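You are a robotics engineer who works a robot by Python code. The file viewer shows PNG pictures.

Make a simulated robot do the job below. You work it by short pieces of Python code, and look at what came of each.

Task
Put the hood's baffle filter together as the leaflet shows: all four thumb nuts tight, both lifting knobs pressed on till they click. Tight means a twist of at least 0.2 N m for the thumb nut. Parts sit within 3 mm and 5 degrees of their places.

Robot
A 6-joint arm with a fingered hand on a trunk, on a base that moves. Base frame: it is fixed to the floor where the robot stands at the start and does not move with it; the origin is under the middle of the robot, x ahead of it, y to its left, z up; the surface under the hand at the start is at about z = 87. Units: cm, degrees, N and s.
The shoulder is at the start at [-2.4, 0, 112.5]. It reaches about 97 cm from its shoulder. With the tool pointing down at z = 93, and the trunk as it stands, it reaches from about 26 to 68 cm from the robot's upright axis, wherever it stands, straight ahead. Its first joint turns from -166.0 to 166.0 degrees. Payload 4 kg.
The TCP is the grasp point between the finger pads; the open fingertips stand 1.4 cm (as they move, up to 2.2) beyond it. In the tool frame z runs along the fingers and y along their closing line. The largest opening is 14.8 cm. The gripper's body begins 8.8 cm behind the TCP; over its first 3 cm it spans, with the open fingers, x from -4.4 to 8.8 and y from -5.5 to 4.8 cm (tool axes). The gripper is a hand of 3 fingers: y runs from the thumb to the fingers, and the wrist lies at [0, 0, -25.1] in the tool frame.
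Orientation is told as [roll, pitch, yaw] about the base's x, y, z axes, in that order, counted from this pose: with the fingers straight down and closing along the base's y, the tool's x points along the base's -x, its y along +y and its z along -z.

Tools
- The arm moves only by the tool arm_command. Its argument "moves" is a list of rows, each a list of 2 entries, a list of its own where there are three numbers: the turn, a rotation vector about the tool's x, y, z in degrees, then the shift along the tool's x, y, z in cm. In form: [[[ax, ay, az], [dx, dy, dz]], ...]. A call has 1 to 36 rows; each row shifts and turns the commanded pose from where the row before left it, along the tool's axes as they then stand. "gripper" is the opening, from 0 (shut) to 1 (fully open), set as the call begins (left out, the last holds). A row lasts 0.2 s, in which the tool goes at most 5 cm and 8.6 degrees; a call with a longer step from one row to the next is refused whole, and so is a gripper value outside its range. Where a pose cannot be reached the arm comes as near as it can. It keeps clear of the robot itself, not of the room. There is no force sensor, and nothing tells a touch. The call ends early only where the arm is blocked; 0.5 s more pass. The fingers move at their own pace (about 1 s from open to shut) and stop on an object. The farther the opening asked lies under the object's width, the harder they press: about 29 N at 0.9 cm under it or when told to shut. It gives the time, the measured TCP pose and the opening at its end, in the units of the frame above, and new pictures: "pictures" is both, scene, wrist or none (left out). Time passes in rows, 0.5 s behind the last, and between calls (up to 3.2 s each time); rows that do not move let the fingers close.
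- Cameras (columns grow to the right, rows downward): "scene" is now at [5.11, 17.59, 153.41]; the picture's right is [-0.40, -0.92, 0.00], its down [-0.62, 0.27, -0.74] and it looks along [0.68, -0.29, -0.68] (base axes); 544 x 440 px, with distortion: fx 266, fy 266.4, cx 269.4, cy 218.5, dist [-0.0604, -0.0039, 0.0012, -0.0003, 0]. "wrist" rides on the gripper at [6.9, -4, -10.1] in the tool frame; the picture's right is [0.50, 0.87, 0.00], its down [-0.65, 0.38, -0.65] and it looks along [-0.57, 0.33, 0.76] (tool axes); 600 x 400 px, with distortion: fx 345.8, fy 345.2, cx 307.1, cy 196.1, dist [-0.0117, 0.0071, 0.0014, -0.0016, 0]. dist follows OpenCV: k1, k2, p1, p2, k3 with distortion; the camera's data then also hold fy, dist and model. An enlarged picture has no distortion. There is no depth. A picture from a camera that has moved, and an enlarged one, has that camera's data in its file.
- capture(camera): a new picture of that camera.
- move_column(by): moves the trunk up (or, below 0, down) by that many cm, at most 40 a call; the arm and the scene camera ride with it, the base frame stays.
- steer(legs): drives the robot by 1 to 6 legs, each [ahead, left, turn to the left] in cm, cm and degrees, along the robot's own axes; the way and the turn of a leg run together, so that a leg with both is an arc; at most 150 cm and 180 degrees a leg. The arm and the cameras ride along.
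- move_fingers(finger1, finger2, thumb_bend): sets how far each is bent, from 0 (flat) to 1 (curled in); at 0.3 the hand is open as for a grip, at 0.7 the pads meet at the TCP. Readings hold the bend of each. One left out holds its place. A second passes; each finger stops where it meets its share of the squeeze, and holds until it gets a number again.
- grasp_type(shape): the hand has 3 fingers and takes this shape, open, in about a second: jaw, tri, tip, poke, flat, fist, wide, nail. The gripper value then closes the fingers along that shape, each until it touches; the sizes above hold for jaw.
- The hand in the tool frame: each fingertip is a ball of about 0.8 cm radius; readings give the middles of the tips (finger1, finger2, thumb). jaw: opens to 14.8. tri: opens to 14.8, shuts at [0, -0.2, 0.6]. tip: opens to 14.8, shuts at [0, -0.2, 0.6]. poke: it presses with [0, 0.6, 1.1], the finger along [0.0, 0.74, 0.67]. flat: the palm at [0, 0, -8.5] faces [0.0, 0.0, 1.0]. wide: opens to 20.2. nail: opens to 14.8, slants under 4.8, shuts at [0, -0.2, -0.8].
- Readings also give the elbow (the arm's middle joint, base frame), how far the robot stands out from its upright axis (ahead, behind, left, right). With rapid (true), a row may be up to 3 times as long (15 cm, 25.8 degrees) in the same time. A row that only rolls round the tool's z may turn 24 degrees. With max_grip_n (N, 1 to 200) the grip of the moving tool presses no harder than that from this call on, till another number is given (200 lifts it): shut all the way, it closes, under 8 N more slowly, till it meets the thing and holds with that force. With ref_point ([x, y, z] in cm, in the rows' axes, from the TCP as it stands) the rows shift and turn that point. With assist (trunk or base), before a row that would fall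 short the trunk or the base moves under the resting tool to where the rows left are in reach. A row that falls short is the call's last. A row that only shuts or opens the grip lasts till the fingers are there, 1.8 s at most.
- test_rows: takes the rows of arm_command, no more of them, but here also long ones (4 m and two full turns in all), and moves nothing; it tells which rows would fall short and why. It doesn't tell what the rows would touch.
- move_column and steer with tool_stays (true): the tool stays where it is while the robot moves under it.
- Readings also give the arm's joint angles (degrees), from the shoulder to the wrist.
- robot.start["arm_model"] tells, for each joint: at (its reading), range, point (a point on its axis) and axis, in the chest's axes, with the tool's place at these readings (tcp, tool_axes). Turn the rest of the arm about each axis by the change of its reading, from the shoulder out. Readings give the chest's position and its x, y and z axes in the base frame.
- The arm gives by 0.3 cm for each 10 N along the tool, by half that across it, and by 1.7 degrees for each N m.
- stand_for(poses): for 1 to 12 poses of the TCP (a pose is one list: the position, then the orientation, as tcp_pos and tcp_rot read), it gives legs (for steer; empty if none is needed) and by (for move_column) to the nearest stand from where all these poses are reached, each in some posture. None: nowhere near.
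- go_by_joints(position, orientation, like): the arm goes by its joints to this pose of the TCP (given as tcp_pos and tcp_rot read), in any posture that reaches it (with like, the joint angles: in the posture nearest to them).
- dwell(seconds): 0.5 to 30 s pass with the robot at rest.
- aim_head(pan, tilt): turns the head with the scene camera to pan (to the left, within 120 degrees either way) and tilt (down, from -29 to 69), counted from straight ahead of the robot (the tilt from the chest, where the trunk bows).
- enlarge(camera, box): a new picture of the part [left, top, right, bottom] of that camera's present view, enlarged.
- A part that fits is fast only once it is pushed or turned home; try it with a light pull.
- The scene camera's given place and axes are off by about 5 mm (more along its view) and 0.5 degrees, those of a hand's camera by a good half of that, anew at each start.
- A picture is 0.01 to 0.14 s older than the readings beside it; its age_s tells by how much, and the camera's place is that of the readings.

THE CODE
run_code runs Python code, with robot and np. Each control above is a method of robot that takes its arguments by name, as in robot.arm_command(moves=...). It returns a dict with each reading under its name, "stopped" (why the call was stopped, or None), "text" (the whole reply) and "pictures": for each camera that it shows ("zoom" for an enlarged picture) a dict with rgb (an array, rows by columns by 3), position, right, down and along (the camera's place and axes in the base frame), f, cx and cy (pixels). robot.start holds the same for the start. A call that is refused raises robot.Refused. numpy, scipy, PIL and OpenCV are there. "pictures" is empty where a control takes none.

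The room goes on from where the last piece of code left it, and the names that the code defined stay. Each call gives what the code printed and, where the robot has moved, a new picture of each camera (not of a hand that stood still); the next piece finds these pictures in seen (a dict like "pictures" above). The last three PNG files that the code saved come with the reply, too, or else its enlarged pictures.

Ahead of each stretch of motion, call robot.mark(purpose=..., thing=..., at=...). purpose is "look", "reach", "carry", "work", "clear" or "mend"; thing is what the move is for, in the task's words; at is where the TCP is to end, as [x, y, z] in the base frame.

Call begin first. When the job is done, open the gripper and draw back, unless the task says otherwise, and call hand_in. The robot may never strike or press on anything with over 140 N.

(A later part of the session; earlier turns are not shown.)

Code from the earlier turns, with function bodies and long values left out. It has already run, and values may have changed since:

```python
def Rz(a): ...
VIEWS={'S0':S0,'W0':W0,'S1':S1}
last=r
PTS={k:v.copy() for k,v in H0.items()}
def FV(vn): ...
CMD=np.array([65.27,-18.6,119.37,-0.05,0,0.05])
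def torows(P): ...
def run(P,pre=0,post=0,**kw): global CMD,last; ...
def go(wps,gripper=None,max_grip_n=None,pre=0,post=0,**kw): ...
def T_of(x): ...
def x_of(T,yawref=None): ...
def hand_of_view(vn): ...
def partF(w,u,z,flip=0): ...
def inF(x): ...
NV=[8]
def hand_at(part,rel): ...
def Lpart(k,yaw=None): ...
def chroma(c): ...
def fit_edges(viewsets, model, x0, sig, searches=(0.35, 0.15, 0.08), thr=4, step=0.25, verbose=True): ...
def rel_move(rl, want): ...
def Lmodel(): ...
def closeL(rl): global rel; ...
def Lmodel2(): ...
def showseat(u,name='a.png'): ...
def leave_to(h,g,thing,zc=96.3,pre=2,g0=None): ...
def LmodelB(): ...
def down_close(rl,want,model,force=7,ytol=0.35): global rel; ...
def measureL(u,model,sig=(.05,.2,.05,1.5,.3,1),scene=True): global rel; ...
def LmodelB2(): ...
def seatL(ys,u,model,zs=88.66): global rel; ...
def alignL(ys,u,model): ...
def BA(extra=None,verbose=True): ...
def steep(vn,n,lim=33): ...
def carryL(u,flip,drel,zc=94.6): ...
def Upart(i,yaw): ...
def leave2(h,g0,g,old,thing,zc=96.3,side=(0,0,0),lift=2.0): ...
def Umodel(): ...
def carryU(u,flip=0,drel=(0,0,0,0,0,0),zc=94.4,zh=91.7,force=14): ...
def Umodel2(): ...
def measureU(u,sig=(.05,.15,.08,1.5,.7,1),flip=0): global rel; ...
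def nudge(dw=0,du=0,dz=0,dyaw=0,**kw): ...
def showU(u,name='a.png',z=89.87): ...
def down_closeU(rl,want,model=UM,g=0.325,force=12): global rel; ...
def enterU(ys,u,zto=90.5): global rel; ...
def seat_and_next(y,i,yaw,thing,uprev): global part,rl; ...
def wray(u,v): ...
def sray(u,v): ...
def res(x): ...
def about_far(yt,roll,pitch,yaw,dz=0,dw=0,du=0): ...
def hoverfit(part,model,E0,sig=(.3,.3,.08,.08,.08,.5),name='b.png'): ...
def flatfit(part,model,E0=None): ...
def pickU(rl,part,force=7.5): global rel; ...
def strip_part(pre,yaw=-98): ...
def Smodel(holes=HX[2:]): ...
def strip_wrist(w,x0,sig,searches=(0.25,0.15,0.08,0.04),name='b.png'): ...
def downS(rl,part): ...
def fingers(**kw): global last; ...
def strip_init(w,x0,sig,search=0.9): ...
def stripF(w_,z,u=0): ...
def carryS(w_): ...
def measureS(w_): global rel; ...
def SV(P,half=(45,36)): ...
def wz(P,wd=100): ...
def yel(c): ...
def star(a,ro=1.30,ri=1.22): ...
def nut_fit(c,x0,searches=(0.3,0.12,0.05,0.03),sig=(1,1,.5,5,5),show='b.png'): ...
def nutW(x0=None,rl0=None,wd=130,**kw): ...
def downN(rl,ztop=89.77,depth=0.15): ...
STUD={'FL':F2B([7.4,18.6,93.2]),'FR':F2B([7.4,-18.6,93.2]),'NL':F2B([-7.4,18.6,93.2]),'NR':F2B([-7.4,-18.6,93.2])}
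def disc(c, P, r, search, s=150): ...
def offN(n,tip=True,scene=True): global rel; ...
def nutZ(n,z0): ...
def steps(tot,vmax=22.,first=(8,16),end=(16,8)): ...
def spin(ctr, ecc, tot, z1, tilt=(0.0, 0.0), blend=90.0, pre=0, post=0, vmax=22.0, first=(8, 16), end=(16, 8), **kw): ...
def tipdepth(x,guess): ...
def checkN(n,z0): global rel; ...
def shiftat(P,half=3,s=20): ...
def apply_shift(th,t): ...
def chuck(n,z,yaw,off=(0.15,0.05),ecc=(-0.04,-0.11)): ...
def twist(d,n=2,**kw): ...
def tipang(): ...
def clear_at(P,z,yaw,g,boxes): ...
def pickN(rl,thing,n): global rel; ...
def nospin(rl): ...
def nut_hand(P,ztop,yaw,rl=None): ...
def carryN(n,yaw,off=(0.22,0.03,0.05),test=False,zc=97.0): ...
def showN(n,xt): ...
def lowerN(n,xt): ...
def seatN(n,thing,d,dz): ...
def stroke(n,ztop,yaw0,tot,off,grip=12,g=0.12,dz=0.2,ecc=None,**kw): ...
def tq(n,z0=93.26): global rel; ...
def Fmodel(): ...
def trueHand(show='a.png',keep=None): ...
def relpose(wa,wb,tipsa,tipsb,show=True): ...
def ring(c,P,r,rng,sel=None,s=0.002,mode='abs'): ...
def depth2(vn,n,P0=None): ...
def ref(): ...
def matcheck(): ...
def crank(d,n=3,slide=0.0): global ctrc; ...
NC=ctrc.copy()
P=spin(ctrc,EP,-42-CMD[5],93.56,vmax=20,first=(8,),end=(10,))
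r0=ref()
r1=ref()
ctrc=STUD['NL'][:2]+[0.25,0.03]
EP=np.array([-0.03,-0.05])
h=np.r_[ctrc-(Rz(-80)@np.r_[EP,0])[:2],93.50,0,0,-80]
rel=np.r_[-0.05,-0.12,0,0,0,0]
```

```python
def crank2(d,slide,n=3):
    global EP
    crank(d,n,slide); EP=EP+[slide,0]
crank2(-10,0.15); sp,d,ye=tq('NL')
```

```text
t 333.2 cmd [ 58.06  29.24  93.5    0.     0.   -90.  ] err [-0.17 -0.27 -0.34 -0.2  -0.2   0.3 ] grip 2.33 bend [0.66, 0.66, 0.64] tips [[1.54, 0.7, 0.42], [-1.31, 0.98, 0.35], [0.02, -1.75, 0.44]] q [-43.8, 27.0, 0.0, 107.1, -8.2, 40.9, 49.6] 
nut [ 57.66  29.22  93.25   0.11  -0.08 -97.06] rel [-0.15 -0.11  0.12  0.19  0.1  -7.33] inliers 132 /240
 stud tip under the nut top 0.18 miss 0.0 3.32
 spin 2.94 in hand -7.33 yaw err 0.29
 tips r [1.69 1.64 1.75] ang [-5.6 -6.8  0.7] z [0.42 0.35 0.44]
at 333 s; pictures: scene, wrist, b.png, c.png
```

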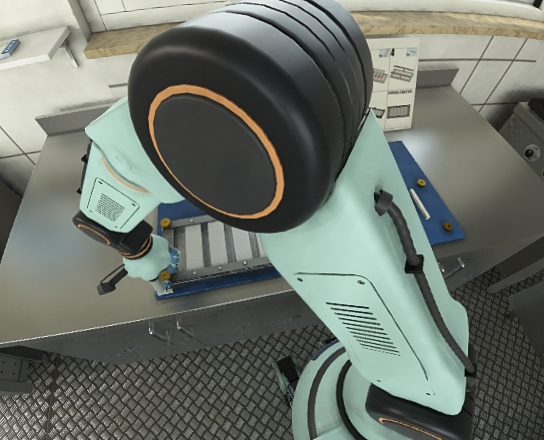

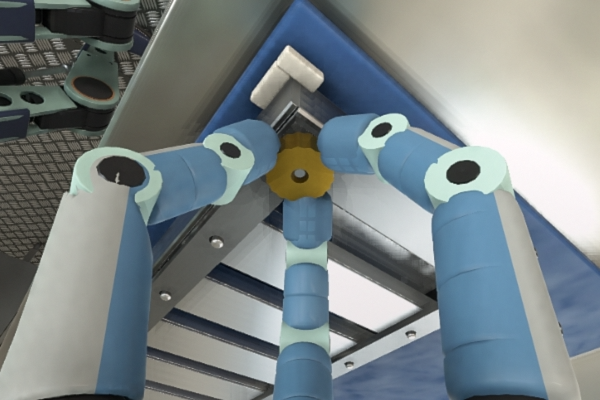

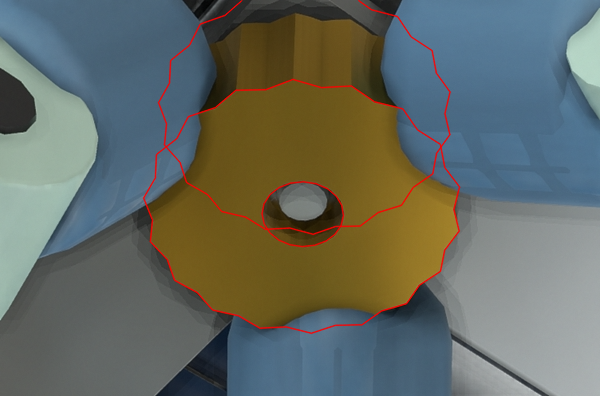

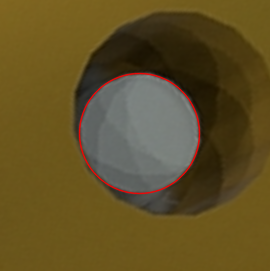

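```python
crank2(-10,0.15); sp,d,ye=tq('NL')
```

```text
t 334.1 cmd [  58.1    29.38   93.5     0.      0.   -100.  ] err [-0.19 -0.4  -0.35 -0.3   0.    0.7 ] grip 2.36 bend [0.66, 0.66, 0.64] tips [[1.43, 0.65, 0.38], [-1.31, 0.98, 0.35], [0.03, -1.85, 0.52]] q [-43.7, 27.0, 0.0, 107.2, -7.9, 40.8, 59.0] 
nut [ 57.77  29.15  93.32   0.01   0.02 -46.77] rel [-0.12 -0.13  0.14  0.11 -0.21 52.64] inliers 127 /240
 stud tip under the nut top 0.176 miss 0.001 2.78
 spin -6.77 in hand -7.36 yaw err 0.64
 tips r [1.57 1.64 1.85] ang [-5.6 -6.8  0.9] z [0.38 0.35 0.52]
at 334 s; pictures: scene, wrist, b.png, c.png
```

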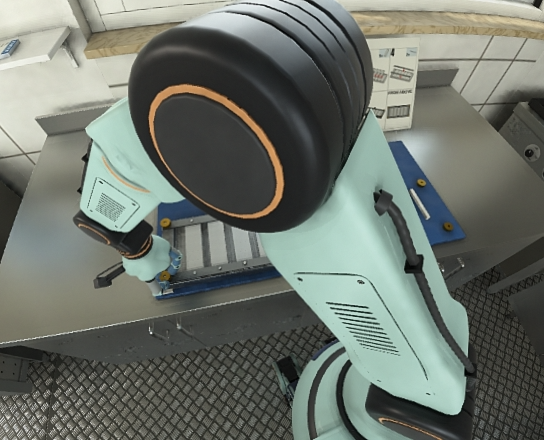

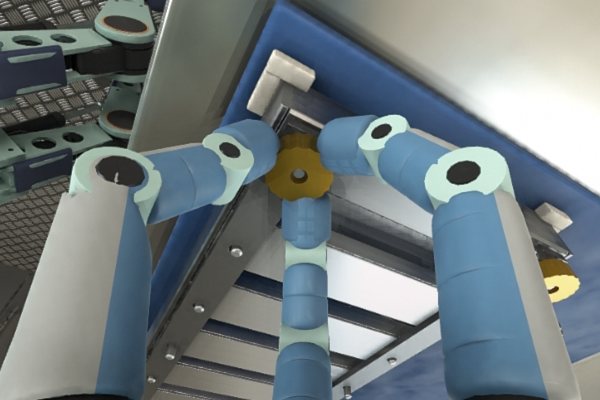

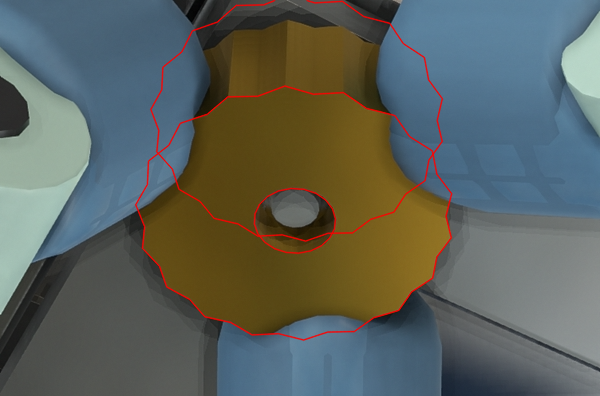

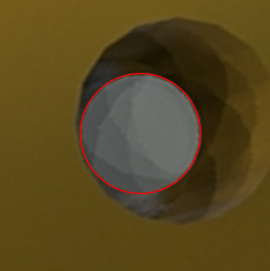

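```python
robot.mark(purpose='clear',thing='second thumb nut',at=list(CMD[:3]+[0,0,2]))
run(np.array([CMD]),pre=1,gripper=0.27,max_grip_n=12); sp,d,ye=tq('NL'); depth2('W%d'%NV[0],'NL'); matcheck()
def toNut(P,yaw,thing,zh=91.95,zc=97.0):
    h=np.r_[P[:2],zh,0,0,yaw]+[0.25,0.02,0,0,0,0]; dy=np.sign(yaw-CMD[5])
    robot.mark(purpose='reach',thing=thing,at=list(np.asarray(P)+[0,0,0.15]))
    a=CMD+[0,0,1.8,0,0,0]; up=CMD.copy(); up[2]=zc; up[5]+=dy*6; hi=h.copy(); hi[2]=zc-0.5; hi[5]-=dy*5
    go([a,up,hi,h],rad=[0.5,2.2,3.0],v0=0.5,v1=0.4,wmax=8.4,vmax=4.7)
toNut(PTS['N3'],4,'third thumb nut')
rl,x=nutW(np.r_[PTS['N3'],0,0,0])
```

```text
t 335.7 cmd [  58.1    29.38   93.5     0.      0.   -100.  ] err [-0.21  0.06 -0.33 -0.3   0.1   0.  ] grip 4.08 bend [0.6, 0.59, 0.59] tips [[2.4, 1.38, 0.62], [-2.44, 1.38, 0.66], [0.01, -2.95, 0.63]] q [-43.9, 27.1, 0.0, 106.9, -7.8, 40.9, 59.8] 
nut [ 57.73  29.33  93.28  -0.23  -0.04 -46.1 ] rel [ 0.17 -0.05  0.07 -0.11 -0.29 54.01] inliers 197 /240
 stud tip under the nut top 0.177 miss 0.001 2.79
 spin -6.1 in hand -5.99 yaw err -0.05
 tips r [2.77 2.8  2.95] ang [-0.1  0.5  0.2] z [0.62 0.66 0.63]
W210 depth 0.183 inl 195 hole-outline [-0.    -0.003] res 0.0014 0.0002 0.91 0.93 spin -6.11 yaw 260.0
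  FL [0.   0.03 0.  ] 2.5
  NL [0.   0.05 0.  ] 2.5
  N3 [0.   0.03 0.  ] 2.7
  N4 [0.   0.01 0.  ] 2.1
t 340.6 cmd [ 62.79 -48.32  91.95   0.     0.     4.  ] err [-0.46 -0.28 -0.28 -0.2   0.2  -0.2 ] grip 4.08 bend [0.59, 0.59, 0.59] tips [[2.4, 1.38, 0.62], [-2.44, 1.38, 0.66], [0.01, -2.95, 0.63]] q [48.8, 42.6, 0.0, 80.4, 6.9, 52.2, -146.5] 
nut [ 62.44 -48.44  89.73  -0.15  -0.05  -0.16] rel [ 0.21  0.13 -1.83  0.05 -0.26 -3.93] inliers 240 /240
at 341 s; pictures: scene, wrist, c.png, b.png
```

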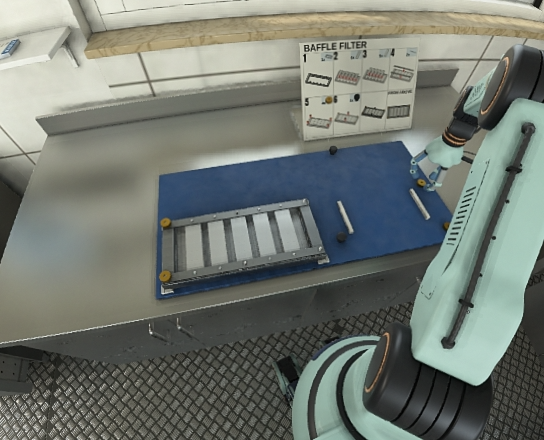

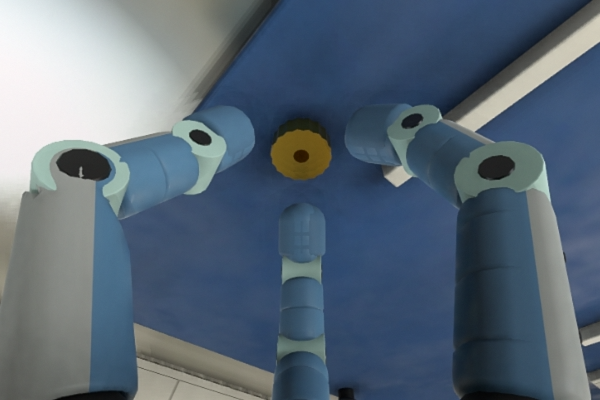

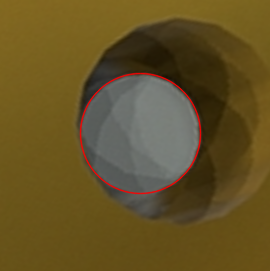

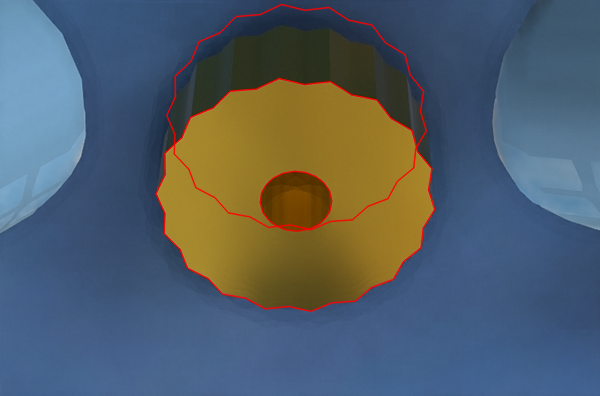

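```python
def pickN(rl,thing,n,depth=0.2):
    global rel
    downN(rl-[-0.06,-0.09,0,0,0,0],depth=depth)
    r2,x=nutW(rl0=[-0.05,-0.08,-0.05,0,0,0]); assert np.abs(r2[:2]-[-0.05,-0.08]).max()<0.3 and -0.3<r2[2]<0.14
    run(np.array([CMD]),pre=1,gripper=0.12,max_grip_n=12)
    robot.mark(purpose='carry',thing=thing,at=list(STUD[n]+[0,0,0.7]))
    go([CMD+[0,0,1.5,0,0,0]],v0=0.4,vmax=1.0,v1=1.0)
    rel,x=nutW(rl0=np.r_[r2[:3],0,0,0])
pickN(rl,'third thumb nut','FR',0.27)
assert np.abs(nospin(rel)[3:5]).max()<3
P=carryN('FR',68,off=(0.25,0.03,0.15),test=True); run(P)
xt,e=offN('FR',tip=False); showN('FR',xt)
```

```text
[ 0.254  0.241 -1.91   0.     0.     0.   ]
t 341.7 cmd [ 63.04 -48.08  90.04   0.     0.     4.  ] err [-0.45 -0.11 -0.3  -0.3   0.2  -0.3 ] grip 4.08 bend [0.59, 0.59, 0.59] tips [[2.4, 1.38, 0.62], [-2.44, 1.38, 0.66], [0.01, -2.95, 0.63]] q [48.2, 44.0, 0.0, 80.9, 7.1, 50.1, -146.2] 
nut [ 62.39 -48.33  89.77  -0.1    0.    19.86] rel [-0.1  -0.19 -0.    0.05 -0.35 16.12] inliers 240 /240
t 342.8 cmd [ 63.04 -48.08  90.04   0.     0.     4.  ] err [-0.48 -0.09 -0.3  -0.3   0.2  -0.3 ] grip 2.48 bend [0.66, 0.66, 0.63] tips [[1.5, 0.83, 0.51], [-1.46, 0.97, 0.5], [-0.04, -1.85, 0.53]] q [48.2, 44.0, 0.0, 81.0, 7.1, 50.1, -146.2] 
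t 343.6 cmd [ 63.04 -48.08  91.54   0.     0.     4.  ] err [-0.56 -0.05 -0.22 -0.3   0.1  -0.3 ] grip 2.4 bend [0.66, 0.66, 0.63] tips [[1.44, 0.89, 0.49], [-1.49, 0.74, 0.55], [-0.04, -1.85, 0.53]] q [48.4, 42.6, 0.0, 80.9, 6.9, 51.6, -146.1] 
nut [ 62.25 -48.39  91.28  -1.98   0.38 175.35] rel [ -0.13  -0.25   0.06  -2.33   0.59 171.61] inliers 163 /240
15 every row is in reach
fingertips at the last pose, as now bent (base frame): [[65.2, -10.7, 95.5], [66.4, -8.1, 95.5], [68.3, -10.5, 95.6]]
t 346.9 cmd [66.85 -9.67 96.33 -2.22  0.92 67.96] err [-0.27 -0.03 -0.31  0.02 -0.02 -0.16] grip 2.39 bend [0.66, 0.66, 0.63] tips [[1.32, 0.82, 0.5], [-1.34, 0.77, 0.53], [-0.04, -1.85, 0.53]] q [6.9, 16.5, 0.0, 116.3, -1.0, 37.9, -163.7] 
nut [  66.62   -9.93   96.08   -0.05   -0.52 -140.47] rel [ -0.13  -0.29   0.06  -2.55  -0.58 151.68] inliers 157 /240
 nut hole in scene view [0.1  0.16 0.  ] 0.331 86 0.003 True
 D [ 0.09  0.15 -0.  ] nut top-stud [-0.07  0.13  3.01] bottom-stud [-0.08  0.12  1.61] tilt [0.435 0.292]
at 347 s; pictures: scene, wrist, b.png, a.png, c.png
```

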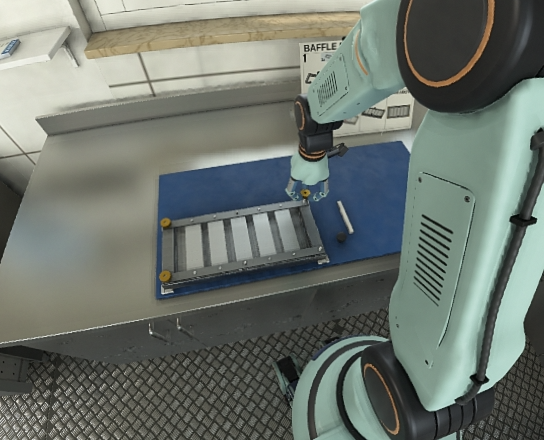

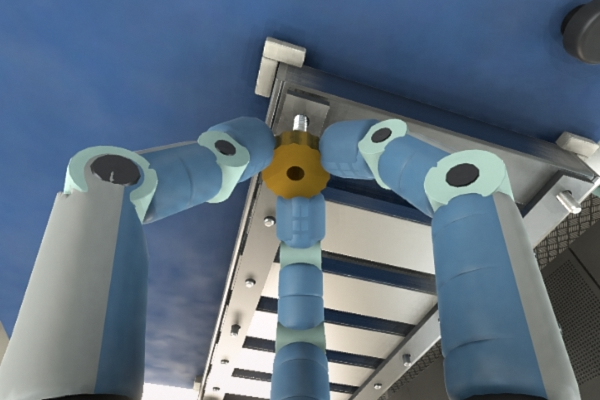

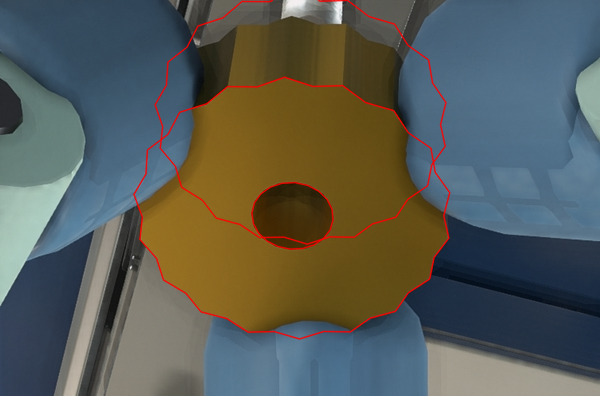

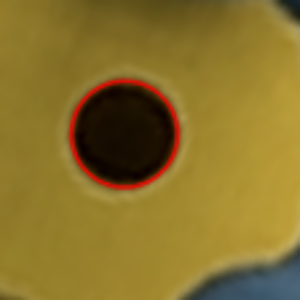

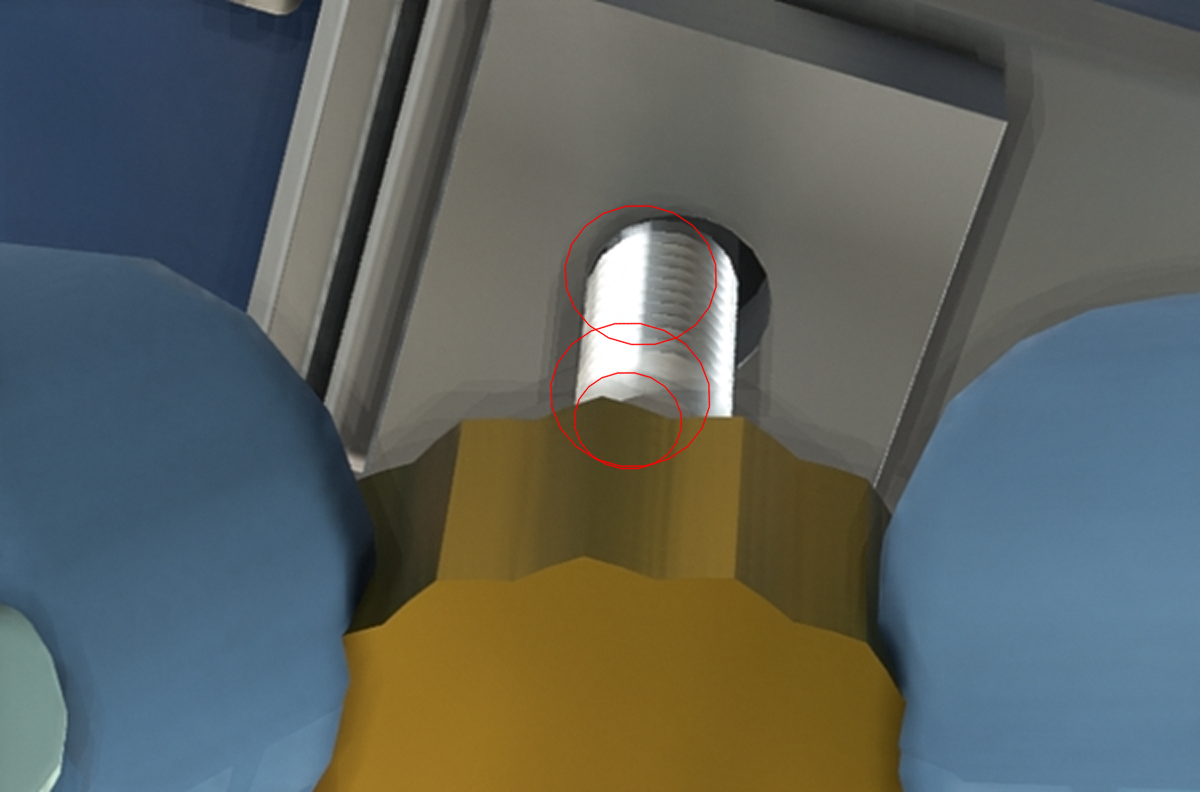

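```python
xt[:3]+=[0.09,-0.02,-0.09]
xt,e=lowerN('FR',xt); showN('FR',xt)
```

```text
[-0.024 -0.109 -1.323 -0.294 -0.434 -0.003]
t 347.7 cmd [66.83 -9.78 95.   -2.51  0.49 67.96] err [-0.16 -0.08 -0.35  0.11 -0.09 -0.26] grip 2.38 bend [0.66, 0.66, 0.63] tips [[1.32, 0.82, 0.5], [-1.34, 0.77, 0.53], [-0.04, -1.85, 0.53]] q [7.2, 17.7, 0.0, 117.2, -0.3, 35.1, -164.6] 
nut [  66.72   -9.91   94.67    0.92    0.62 -180.23] rel [ -0.12  -0.28   0.04  -0.51  -1.75 111.96] inliers 158 /240
 nut hole in scene view [0.1  0.01 0.  ] 0.334 75 0.004 True
 D [0.07 0.02 0.04] nut top-stud [0.01 0.03 1.63] bottom-stud [0.02 0.   0.23] tilt [-0.619  0.923]
at 348 s; pictures: scene, wrist, b.png, a.png, c.png
```

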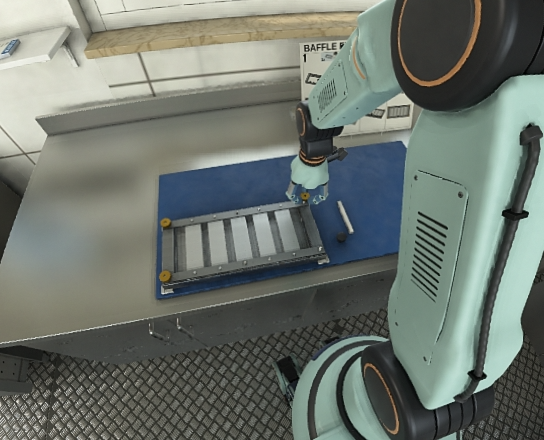

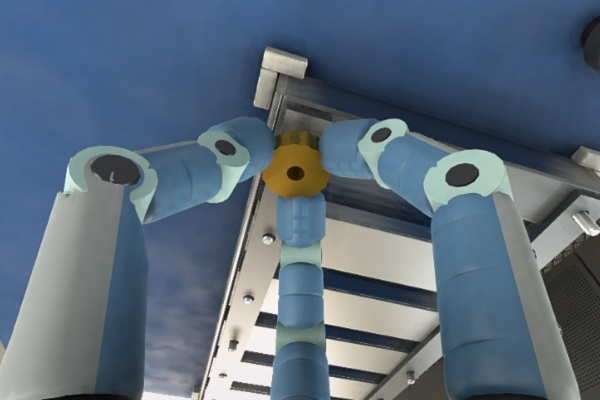

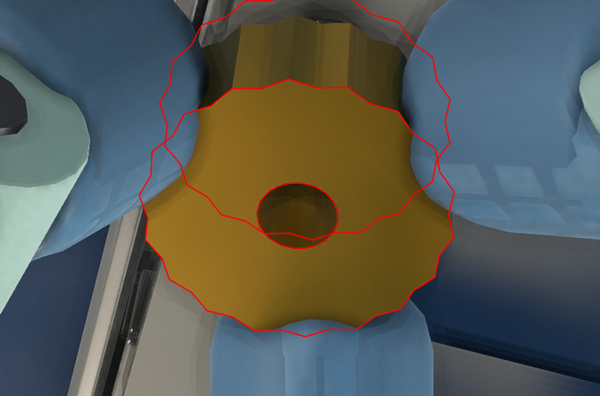

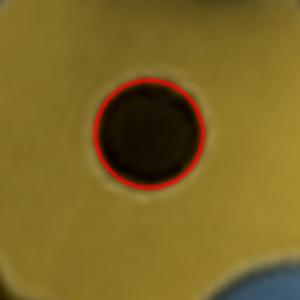

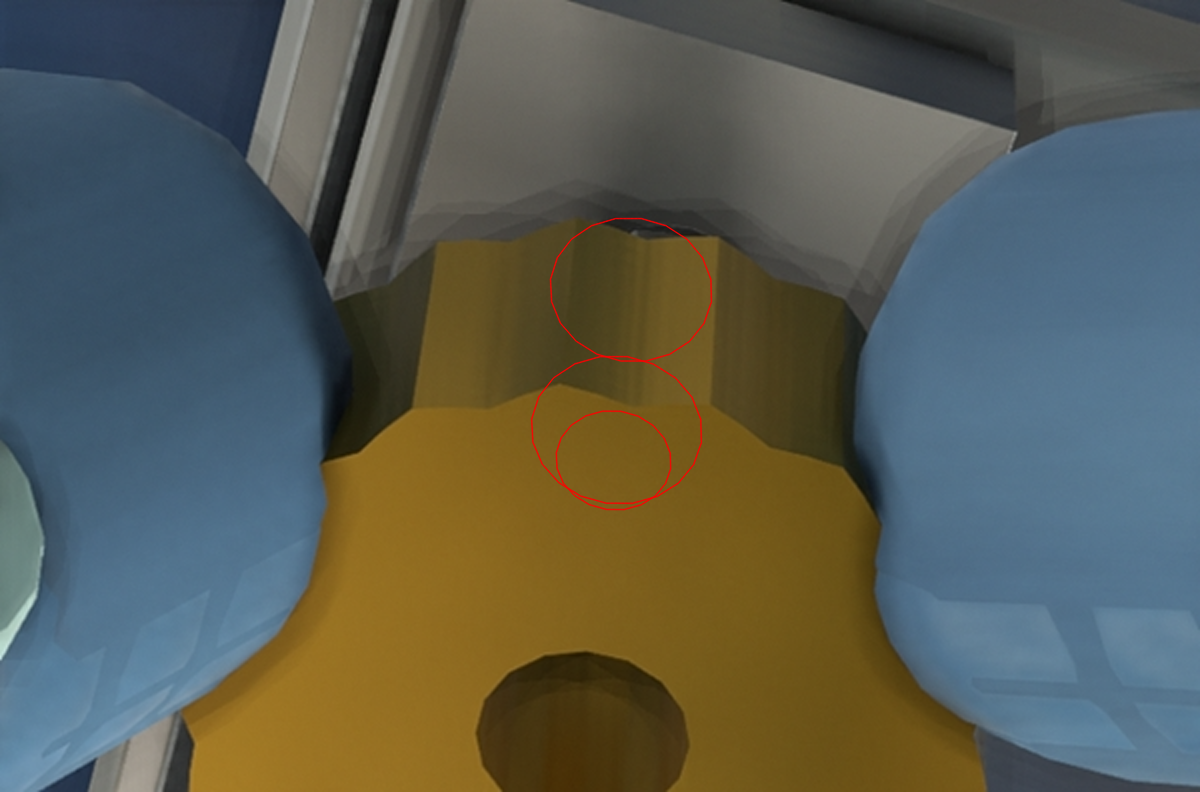

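```python
sp,z=seatN('FR','third thumb nut',(-0.05,0.02),-1.17)
print('off',(CMD[:2]-(STUD['FR'][:2]-(Rz(CMD[5])@np.r_[rel[:2],0])[:2])).round(2))
```

```text
t 349.2 cmd [66.78 -9.76 93.83 -2.51  0.49 67.96] err [-0.23 -0.13 -0.24 -0.19 -0.09 -0.16] grip 2.36 bend [0.66, 0.66, 0.63] tips [[1.32, 0.82, 0.5], [-1.34, 0.77, 0.53], [-0.04, -1.85, 0.53]] q [7.2, 18.9, 0.0, 117.7, -0.2, 33.5, -164.6] 
nut [ 66.73  -9.75  93.64  -0.15  -0.03 119.53] rel [-0.11 -0.27  0.06  1.23 -2.34 51.78] inliers 165 /240
 nut spin mod 20 -0.47  in hand -8.22 yaw err -0.25
 scene: nut top z 93.56 side [0.01 0.01] R 0.331 79 0.005 | still to go 0.39
off [ 0.2  -0.06]
at 349 s; pictures: scene, wrist, b.png, a.png
```

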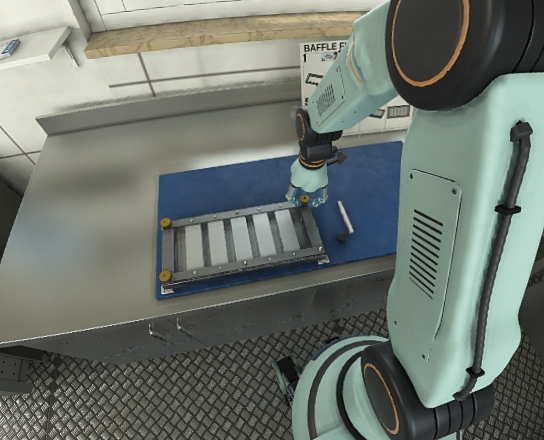

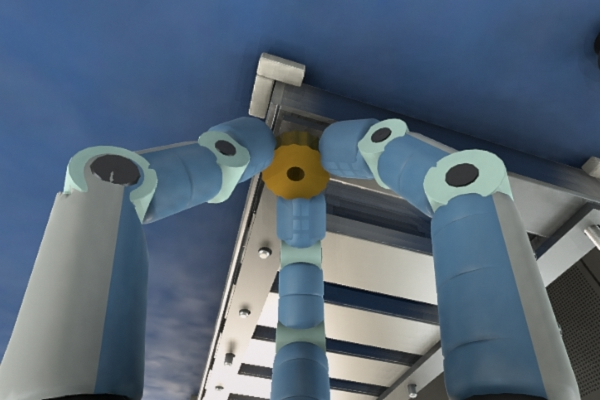

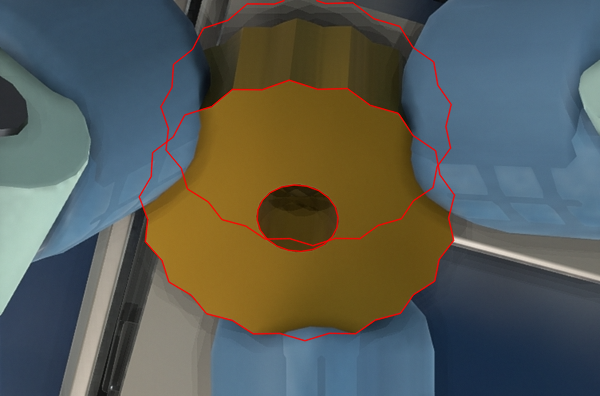

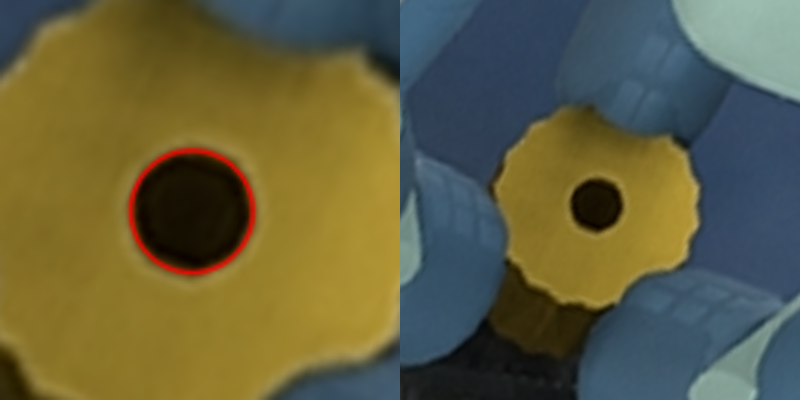

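```python
off=(0.22,-0.02)
P=spin(STUD['FR'][:2]+off,(-0.1,-0.2),-332,CMD[2]-0.1,blend=150); r=robot.test_rows(moves=torows(P)); print(r['text']); assert 'every row is in reach' in r['text']
run(P,rapid=True); print('expected',(sp-332+10)%20-10); z0=z; sp,z=checkN('FR',z-0.09); print('off',(CMD[:2]-(STUD['FR'][:2]-(Rz(CMD[5])@np.r_[rel[:2],0])[:2])).round(2))
```

```text
every row is in reach
fingertips at the last pose, as now bent (base frame): [[65.9, -11.4, 92.9], [65.6, -8.6, 92.9], [68.4, -9.8, 92.9]]
t 353.0 cmd [  66.79   -9.85   93.73   -0.      0.   -264.04] err [-0.5  -0.1  -0.21 -0.1  -0.1  -0.36] grip 2.45 bend [0.66, 0.66, 0.63] tips [[1.32, 0.82, 0.5], [-1.47, 0.73, 0.5], [-0.03, -2.03, 0.52]] q [8.1, 20.1, 0.0, 115.7, 2.1, 36.6, 164.8] 
expected 7.526970355507842
nut [66.7  -9.8  93.57  0.03 -0.11 66.71] rel [ -0.09  -0.3    0.1    0.14   0.09 -28.77] inliers 163 /240
 nut spin mod 20 6.71  in hand -8.77 yaw err -0.48
 scene: nut top z 93.47 side [0. 0.] R 0.327 107 0.005 | still to go 0.3
off [ 0.31 -0.  ]
at 353 s; pictures: scene, wrist, b.png, a.png
```

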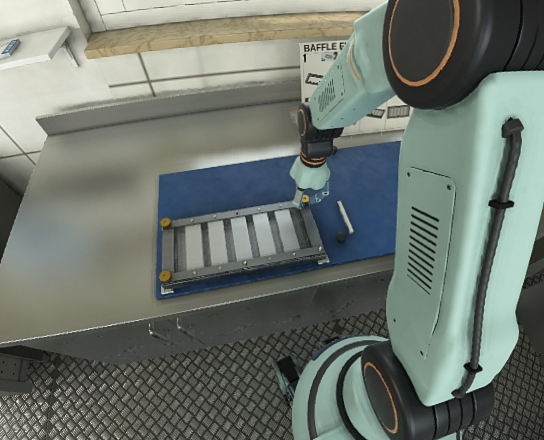

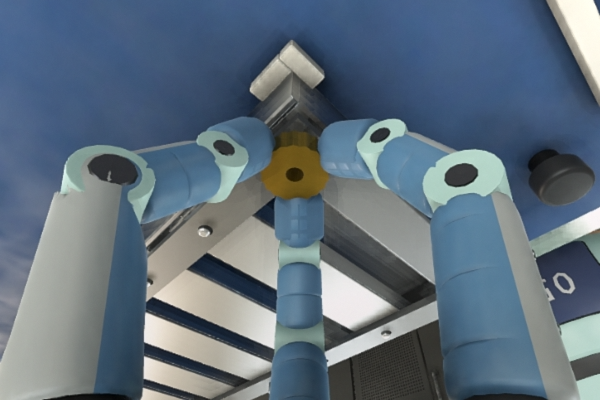

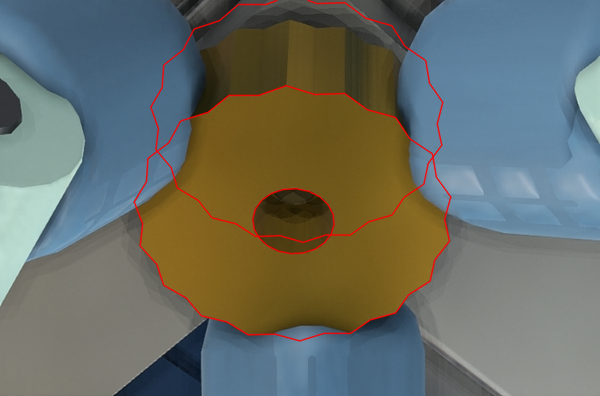

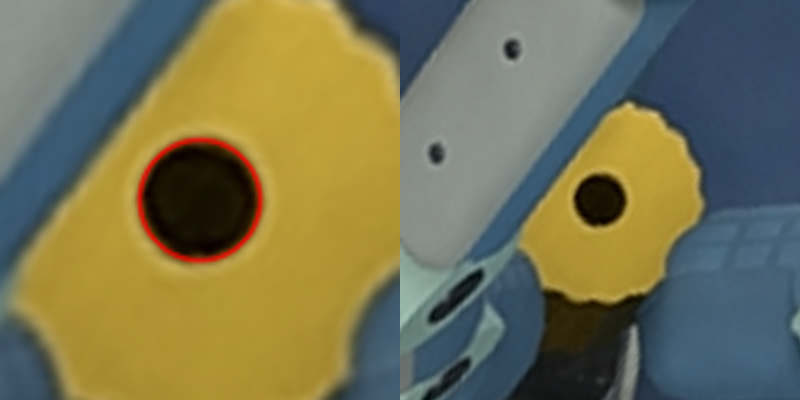

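```python
off=(0.28,0.0); ECC=(-0.06,-0.12); zt=93.56
for k in range(2):
    stroke('FR',zt,70,-334,off,dz=0.27); print('expected',(sp-334+10)%20-10); z0=z; sp,z=checkN('FR',max(z-0.092,93.36)); tipang(); zt-=0.092
    if abs(z0-z-0.092)>0.04: break
wv='W%d'%max(int(k[1:]) for k in VIEWS if k[0]=='W'); c=FV(wv)[0]; x,q=nut_fit(c,x_of(T_of(hand_of_view(wv))@T_of(rel))); tipdepth(x,0.32)
```

```text
t 357.2 cmd [66.97 -9.81 93.83 -0.    0.   70.  ] err [-0.31 -0.23 -0.28  0.2  -0.1  -0.1 ] grip 3.73 bend [0.6, 0.6, 0.6] tips [[2.25, 1.28, 0.68], [-2.24, 1.33, 0.62], [-0.01, -2.63, 0.44]] q [8.1, 20.3, 0.0, 115.1, 2.0, 37.3, -169.5] 
t 361.8 cmd [  66.94   -9.86   93.74   -0.      0.   -264.  ] err [-0.23 -0.27 -0.42  0.   -0.1  -0.4 ] grip 2.46 bend [0.66, 0.65, 0.63] tips [[1.48, 0.9, 0.36], [-1.6, 0.96, 0.52], [0.03, -1.8, 0.44]] q [8.1, 20.5, 0.0, 115.2, 1.9, 36.8, 164.9] 
expected -7.2868620116447005
nut [66.63 -9.78 93.4  -0.08 -0.11 93.58] rel [ 0.   -0.06  0.14  0.06 -0.09 -2.  ] inliers 172 /240
 nut spin mod 20 -6.42  in hand -2.0 yaw err -0.42
 scene: nut top z 93.36 side [0. 0.] R 0.33 95 0.006 | still to go 0.19
 tips r [1.73 1.87 1.8 ] ang [ 1.3 -1.   1. ] z [0.36 0.52 0.44]
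t 366.1 cmd [66.97 -9.81 93.74 -0.    0.   70.  ] err [-0.29 -0.33 -0.35  0.2   0.1   0.1 ] grip 3.68 bend [0.6, 0.6, 0.6] tips [[2.21, 1.32, 0.52], [-2.37, 1.31, 0.58], [-0.05, -2.53, 0.55]] q [8.1, 20.5, 0.0, 115.0, 1.7, 37.2, -169.2] 
t 370.8 cmd [  66.94   -9.86   93.65   -0.      0.   -264.  ] err [-0.25  0.05 -0.32 -0.1   0.1   0.  ] grip 2.45 bend [0.65, 0.65, 0.63] tips [[1.58, 0.9, 0.51], [-1.49, 0.8, 0.58], [0.06, -1.96, 0.45]] q [7.8, 20.5, 0.0, 115.5, 1.4, 36.4, 165.3] 
expected -0.42223409989429683
nut [ 66.75  -9.96  93.25  -0.03   0.04 140.48] rel [-0.11 -0.1   0.14 -0.18 -0.34 44.38] inliers 180 /240
 nut spin mod 20 0.48  in hand 4.38 yaw err 0.09
 scene: nut top z 93.28 side [0.   0.01] R 0.325 77 0.033 | still to go 0.11
 tips r [1.82 1.69 1.96] ang [-0.3  1.8  1.8] z [0.51 0.58 0.45]
 stud tip under the nut top 0.32 miss 0.0 1.32
at 371 s; pictures: scene, wrist, a.png, b.png, c.png
```

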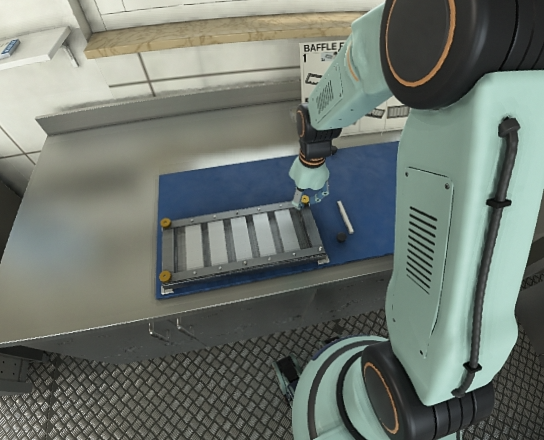

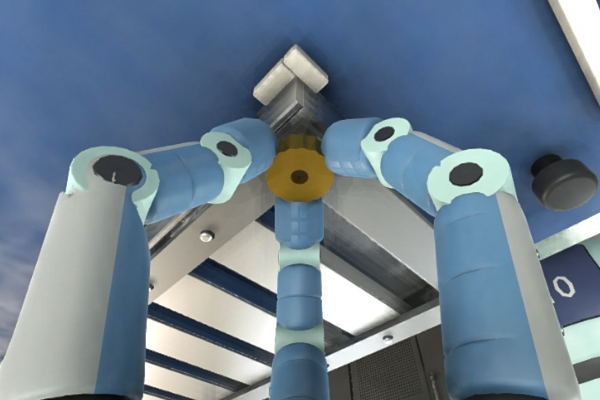

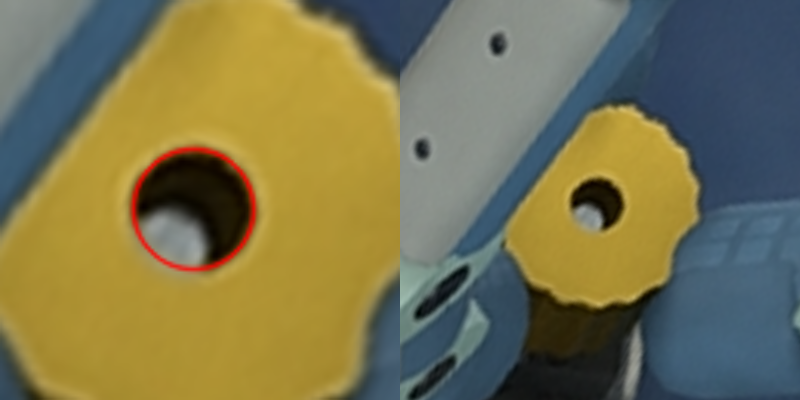

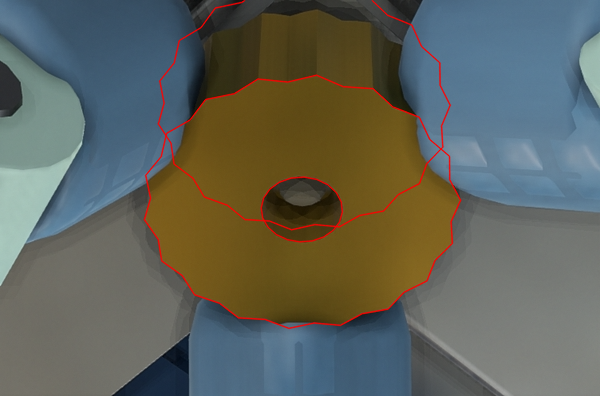

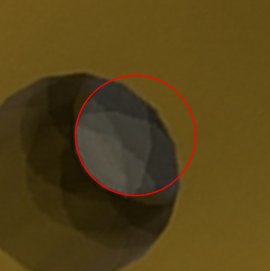

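```python
stroke('FR',zt,70,-334,off,dz=0.35); zt-=0.092; sp,d,ye=tq('FR'); d=depth2('W%d'%NV[0],'FR'); print('to the seat',(d-0.186)*3600)
```

```text
t 375.0 cmd [66.97 -9.81 93.73 -0.    0.   70.  ] err [-0.3  -0.22 -0.42 -0.1   0.   -0.  ] grip 3.9 bend [0.6, 0.6, 0.59] tips [[2.3, 1.27, 0.66], [-2.33, 1.3, 0.64], [-0.03, -2.74, 0.45]] q [8.0, 20.5, 0.0, 115.2, 1.7, 36.9, -169.2] 
t 379.8 cmd [  66.94   -9.86   93.63   -0.      0.   -264.  ] err [-0.34 -0.11 -0.42  0.   -0.2  -0.3 ] grip 2.4 bend [0.66, 0.66, 0.63] tips [[1.51, 0.78, 0.48], [-1.49, 0.73, 0.53], [-0.02, -1.85, 0.44]] q [8.0, 20.5, 0.0, 115.4, 2.0, 36.5, 164.8] 
nut [ 66.62  -9.96  93.23  -0.07  -0.03 129.75] rel [-0.05 -0.19  0.07  0.03 -0.05 34.12] inliers 159 /240
 stud tip under the nut top 0.226 miss 0.001 2.02
 spin 9.75 in hand -5.88 yaw err -0.33
 tips r [1.7  1.66 1.85] ang [-2.7  3.9 -0.6] z [0.48 0.53 0.44]
W232 depth 0.2274 inl 159 hole-outline [-0.001  0.001] res 0.0015 -0.0003 0.97 1.0 spin 9.73 yaw 96.0
to the seat 149.2156531018671
at 380 s; pictures: scene, wrist, b.png, c.png
```

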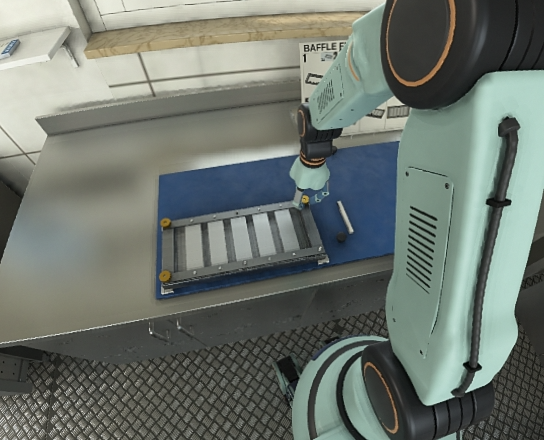

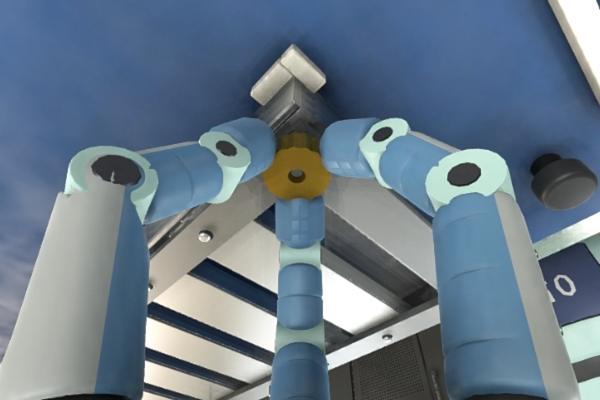

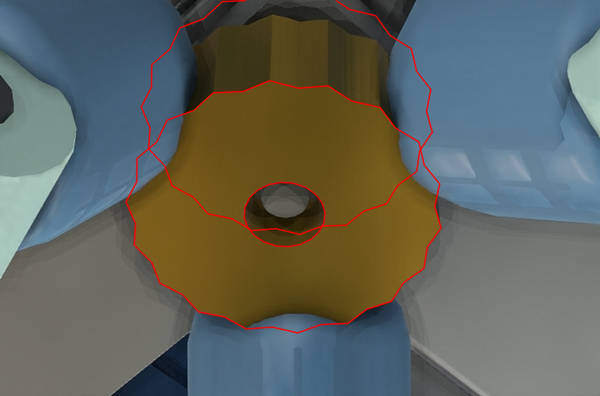

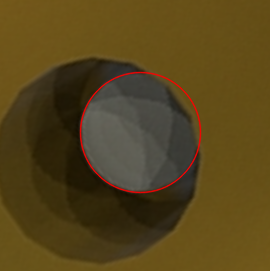

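```python
ctrc=STUD['FR'][:2]+off; EP=np.array(ECC)
run(spin(ctrc,EP,60-CMD[5],93.66,vmax=24,first=(12,),end=(12,)),pre=1,gripper=0.25,rapid=True)
sp,d,ye=tq('FR')
run(spin(ctrc,EP,-145,93.62,vmax=18,first=(8,),end=(12,6)),pre=1,gripper=0.12,max_grip_n=18,rapid=True); print('expected',(sp-145+10)%20-10); sp,d,ye=tq('FR'); d=depth2('W%d'%NV[0],'FR')
```

```text
t 384.1 cmd [66.99 -9.8  93.66 -0.    0.   60.  ] err [-0.34 -0.13 -0.4   0.    0.3   0.1 ] grip 3.71 bend [0.6, 0.6, 0.59] tips [[2.31, 1.31, 0.63], [-2.38, 1.34, 0.63], [0.03, -2.57, 0.47]] q [7.8, 20.6, 0.0, 115.2, 1.3, 36.8, -158.7] 
nut [66.66 -9.9  93.21  0.01 -0.1  69.87] rel [-0.07 -0.11 -0.   -0.04 -0.41  9.78] inliers 240 /240
 stud tip under the nut top 0.223 miss 0.0 2.43
 spin 9.87 in hand 9.78 yaw err 0.1
 tips r [2.66 2.73 2.57] ang [-0.4  0.6  0.7] z [0.63 0.63 0.47]
t 387.3 cmd [ 67.19  -9.96  93.62  -0.     0.   -85.  ] err [-0.37 -0.01 -0.32 -0.1   0.   -0.3 ] grip 2.14 bend [0.66, 0.67, 0.64] tips [[1.43, 0.88, 0.49], [-1.19, 0.77, 0.43], [-0.02, -1.72, 0.53]] q [8.0, 20.9, 0.0, 114.9, 1.7, 36.8, -14.0] 
expected 4.868001898336786
nut [ 66.71  -9.89  93.32   0.    -0.19 -46.82] rel [-0.16 -0.14  0.08  0.06 -0.22 38.38] inliers 137 /240
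 stud tip under the nut top 0.186 miss 0.003 3.49
 spin -6.82 in hand -1.62 yaw err -0.25
 tips r [1.68 1.42 1.72] ang [ 1.6 -2.9 -0.7] z [0.49 0.43 0.53]
W234 depth 0.1889 inl 135 hole-outline [ 0.    -0.002] res 0.0011 -0.0002 0.95 1.0 spin -6.83 yaw 275.0
at 387 s; pictures: scene, wrist, b.png, c.png
```

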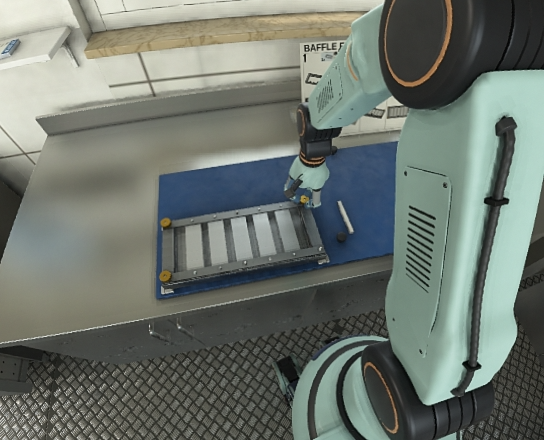

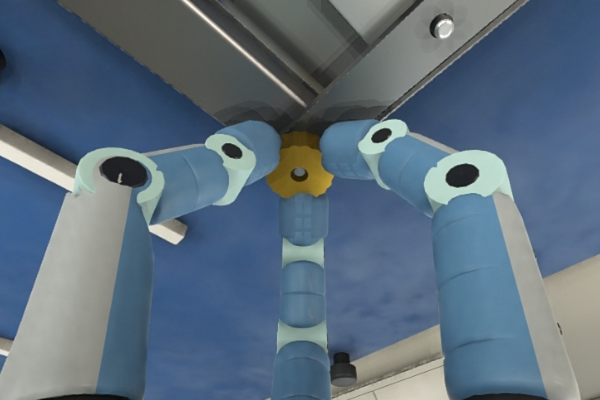

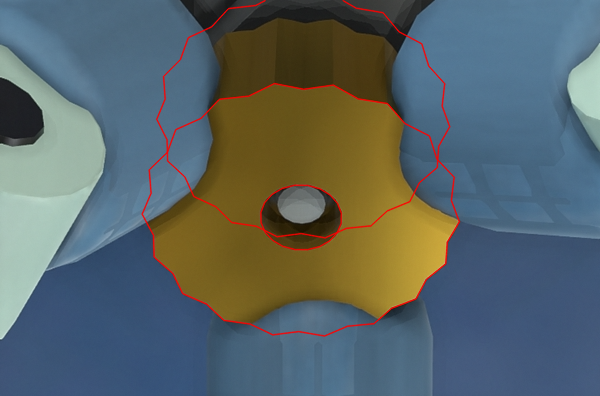

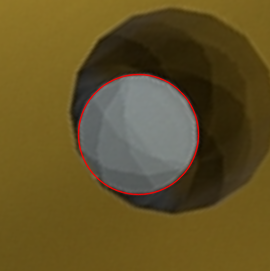

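```python
j0=last['joint angles'][6]; y0=CMD[5]
run(np.array([CMD]),pre=1,gripper=0.095,max_grip_n=200)
crank2(-22,0.15,n=4); print('expected',(sp-22+10)%20-10,'J7 lag',round(j0+y0-CMD[5]-last['joint angles'][6],2)); sp,d,ye=tq('FR')
```

```text
t 388.0 cmd [ 67.19  -9.96  93.62  -0.     0.   -85.  ] err [-0.37  0.   -0.33 -0.1   0.1  -0.4 ] grip 2.09 bend [0.67, 0.67, 0.64] tips [[1.29, 0.88, 0.42], [-1.19, 0.77, 0.43], [0.0, -1.55, 0.55]] q [8.0, 20.8, 0.0, 114.9, 1.8, 36.8, -13.8] 
t 389.8 cmd [  67.2    -9.86   93.62    0.      0.   -107.  ] err [-0.36 -0.12 -0.33  0.1  -0.1   0.1 ] grip 2.06 bend [0.67, 0.67, 0.64] tips [[1.27, 0.63, 0.49], [-1.19, 0.77, 0.43], [-0.01, -1.71, 0.48]] q [7.9, 20.8, 0.0, 114.9, 1.6, 36.6, 8.0] 
expected -8.819391751852919 J7 lag 0.0
nut [ 66.61  -9.83  93.28  -0.02  -0.03 -85.33] rel [-0.12 -0.18  0.07 -0.05 -0.08 21.68] inliers 110 /240
 stud tip under the nut top 0.177 miss 0.0 3.1
 spin -5.33 in hand 1.68 yaw err 0.04
 tips r [1.42 1.42 1.71] ang [-3.6 -2.9 -0.3] z [0.49 0.43 0.48]
at 390 s; pictures: scene, wrist, b.png, c.png
```

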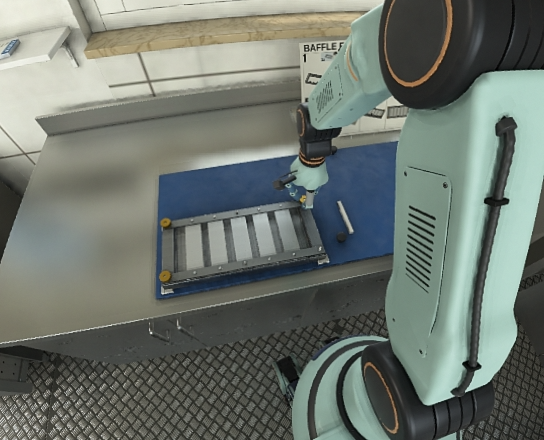

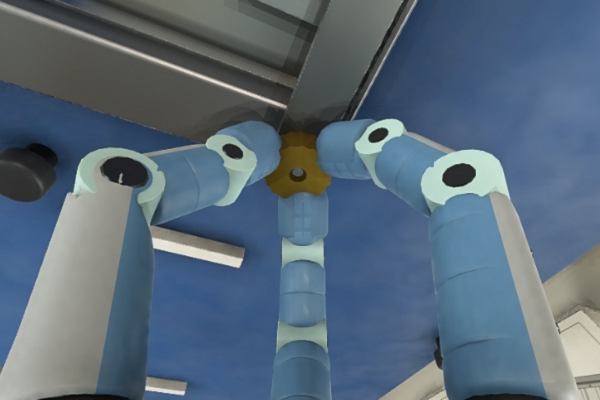

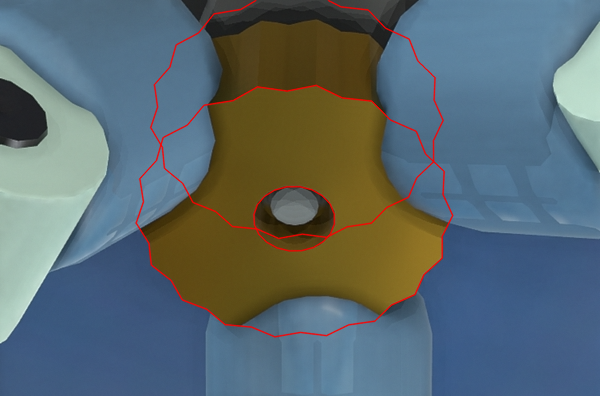

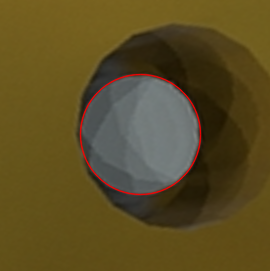

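```python
crank2(-13,0.13,n=3); print('expected',(sp-13+10)%20-10,'J7 lag',round(j0+0.1+y0-CMD[5]-last['joint angles'][6],2)); sp,d,ye=tq('FR')
```

```text
t 390.6 cmd [  67.28   -9.78   93.62    0.      0.   -120.  ] err [-0.33 -0.24 -0.37 -0.1  -0.2   0.5 ] grip 2.07 bend [0.67, 0.67, 0.64] tips [[1.27, 0.63, 0.49], [-1.19, 0.77, 0.43], [-0.01, -1.71, 0.48]] q [7.8, 21.0, 0.0, 114.6, 1.5, 37.1, 20.6] 
expected 1.6682877244105896 J7 lag 0.5
nut [ 66.63  -9.91  93.25  -0.07  -0.11 -76.1 ] rel [-0.08 -0.18  0.05  0.16 -0.13 43.45] inliers 92 /240
 stud tip under the nut top 0.178 miss 0.001 3.0
 spin 3.9 in hand 3.45 yaw err 0.48
 tips r [1.42 1.42 1.71] ang [-3.6 -2.9 -0.3] z [0.49 0.43 0.48]
at 391 s; pictures: scene, wrist, b.png, c.png
```

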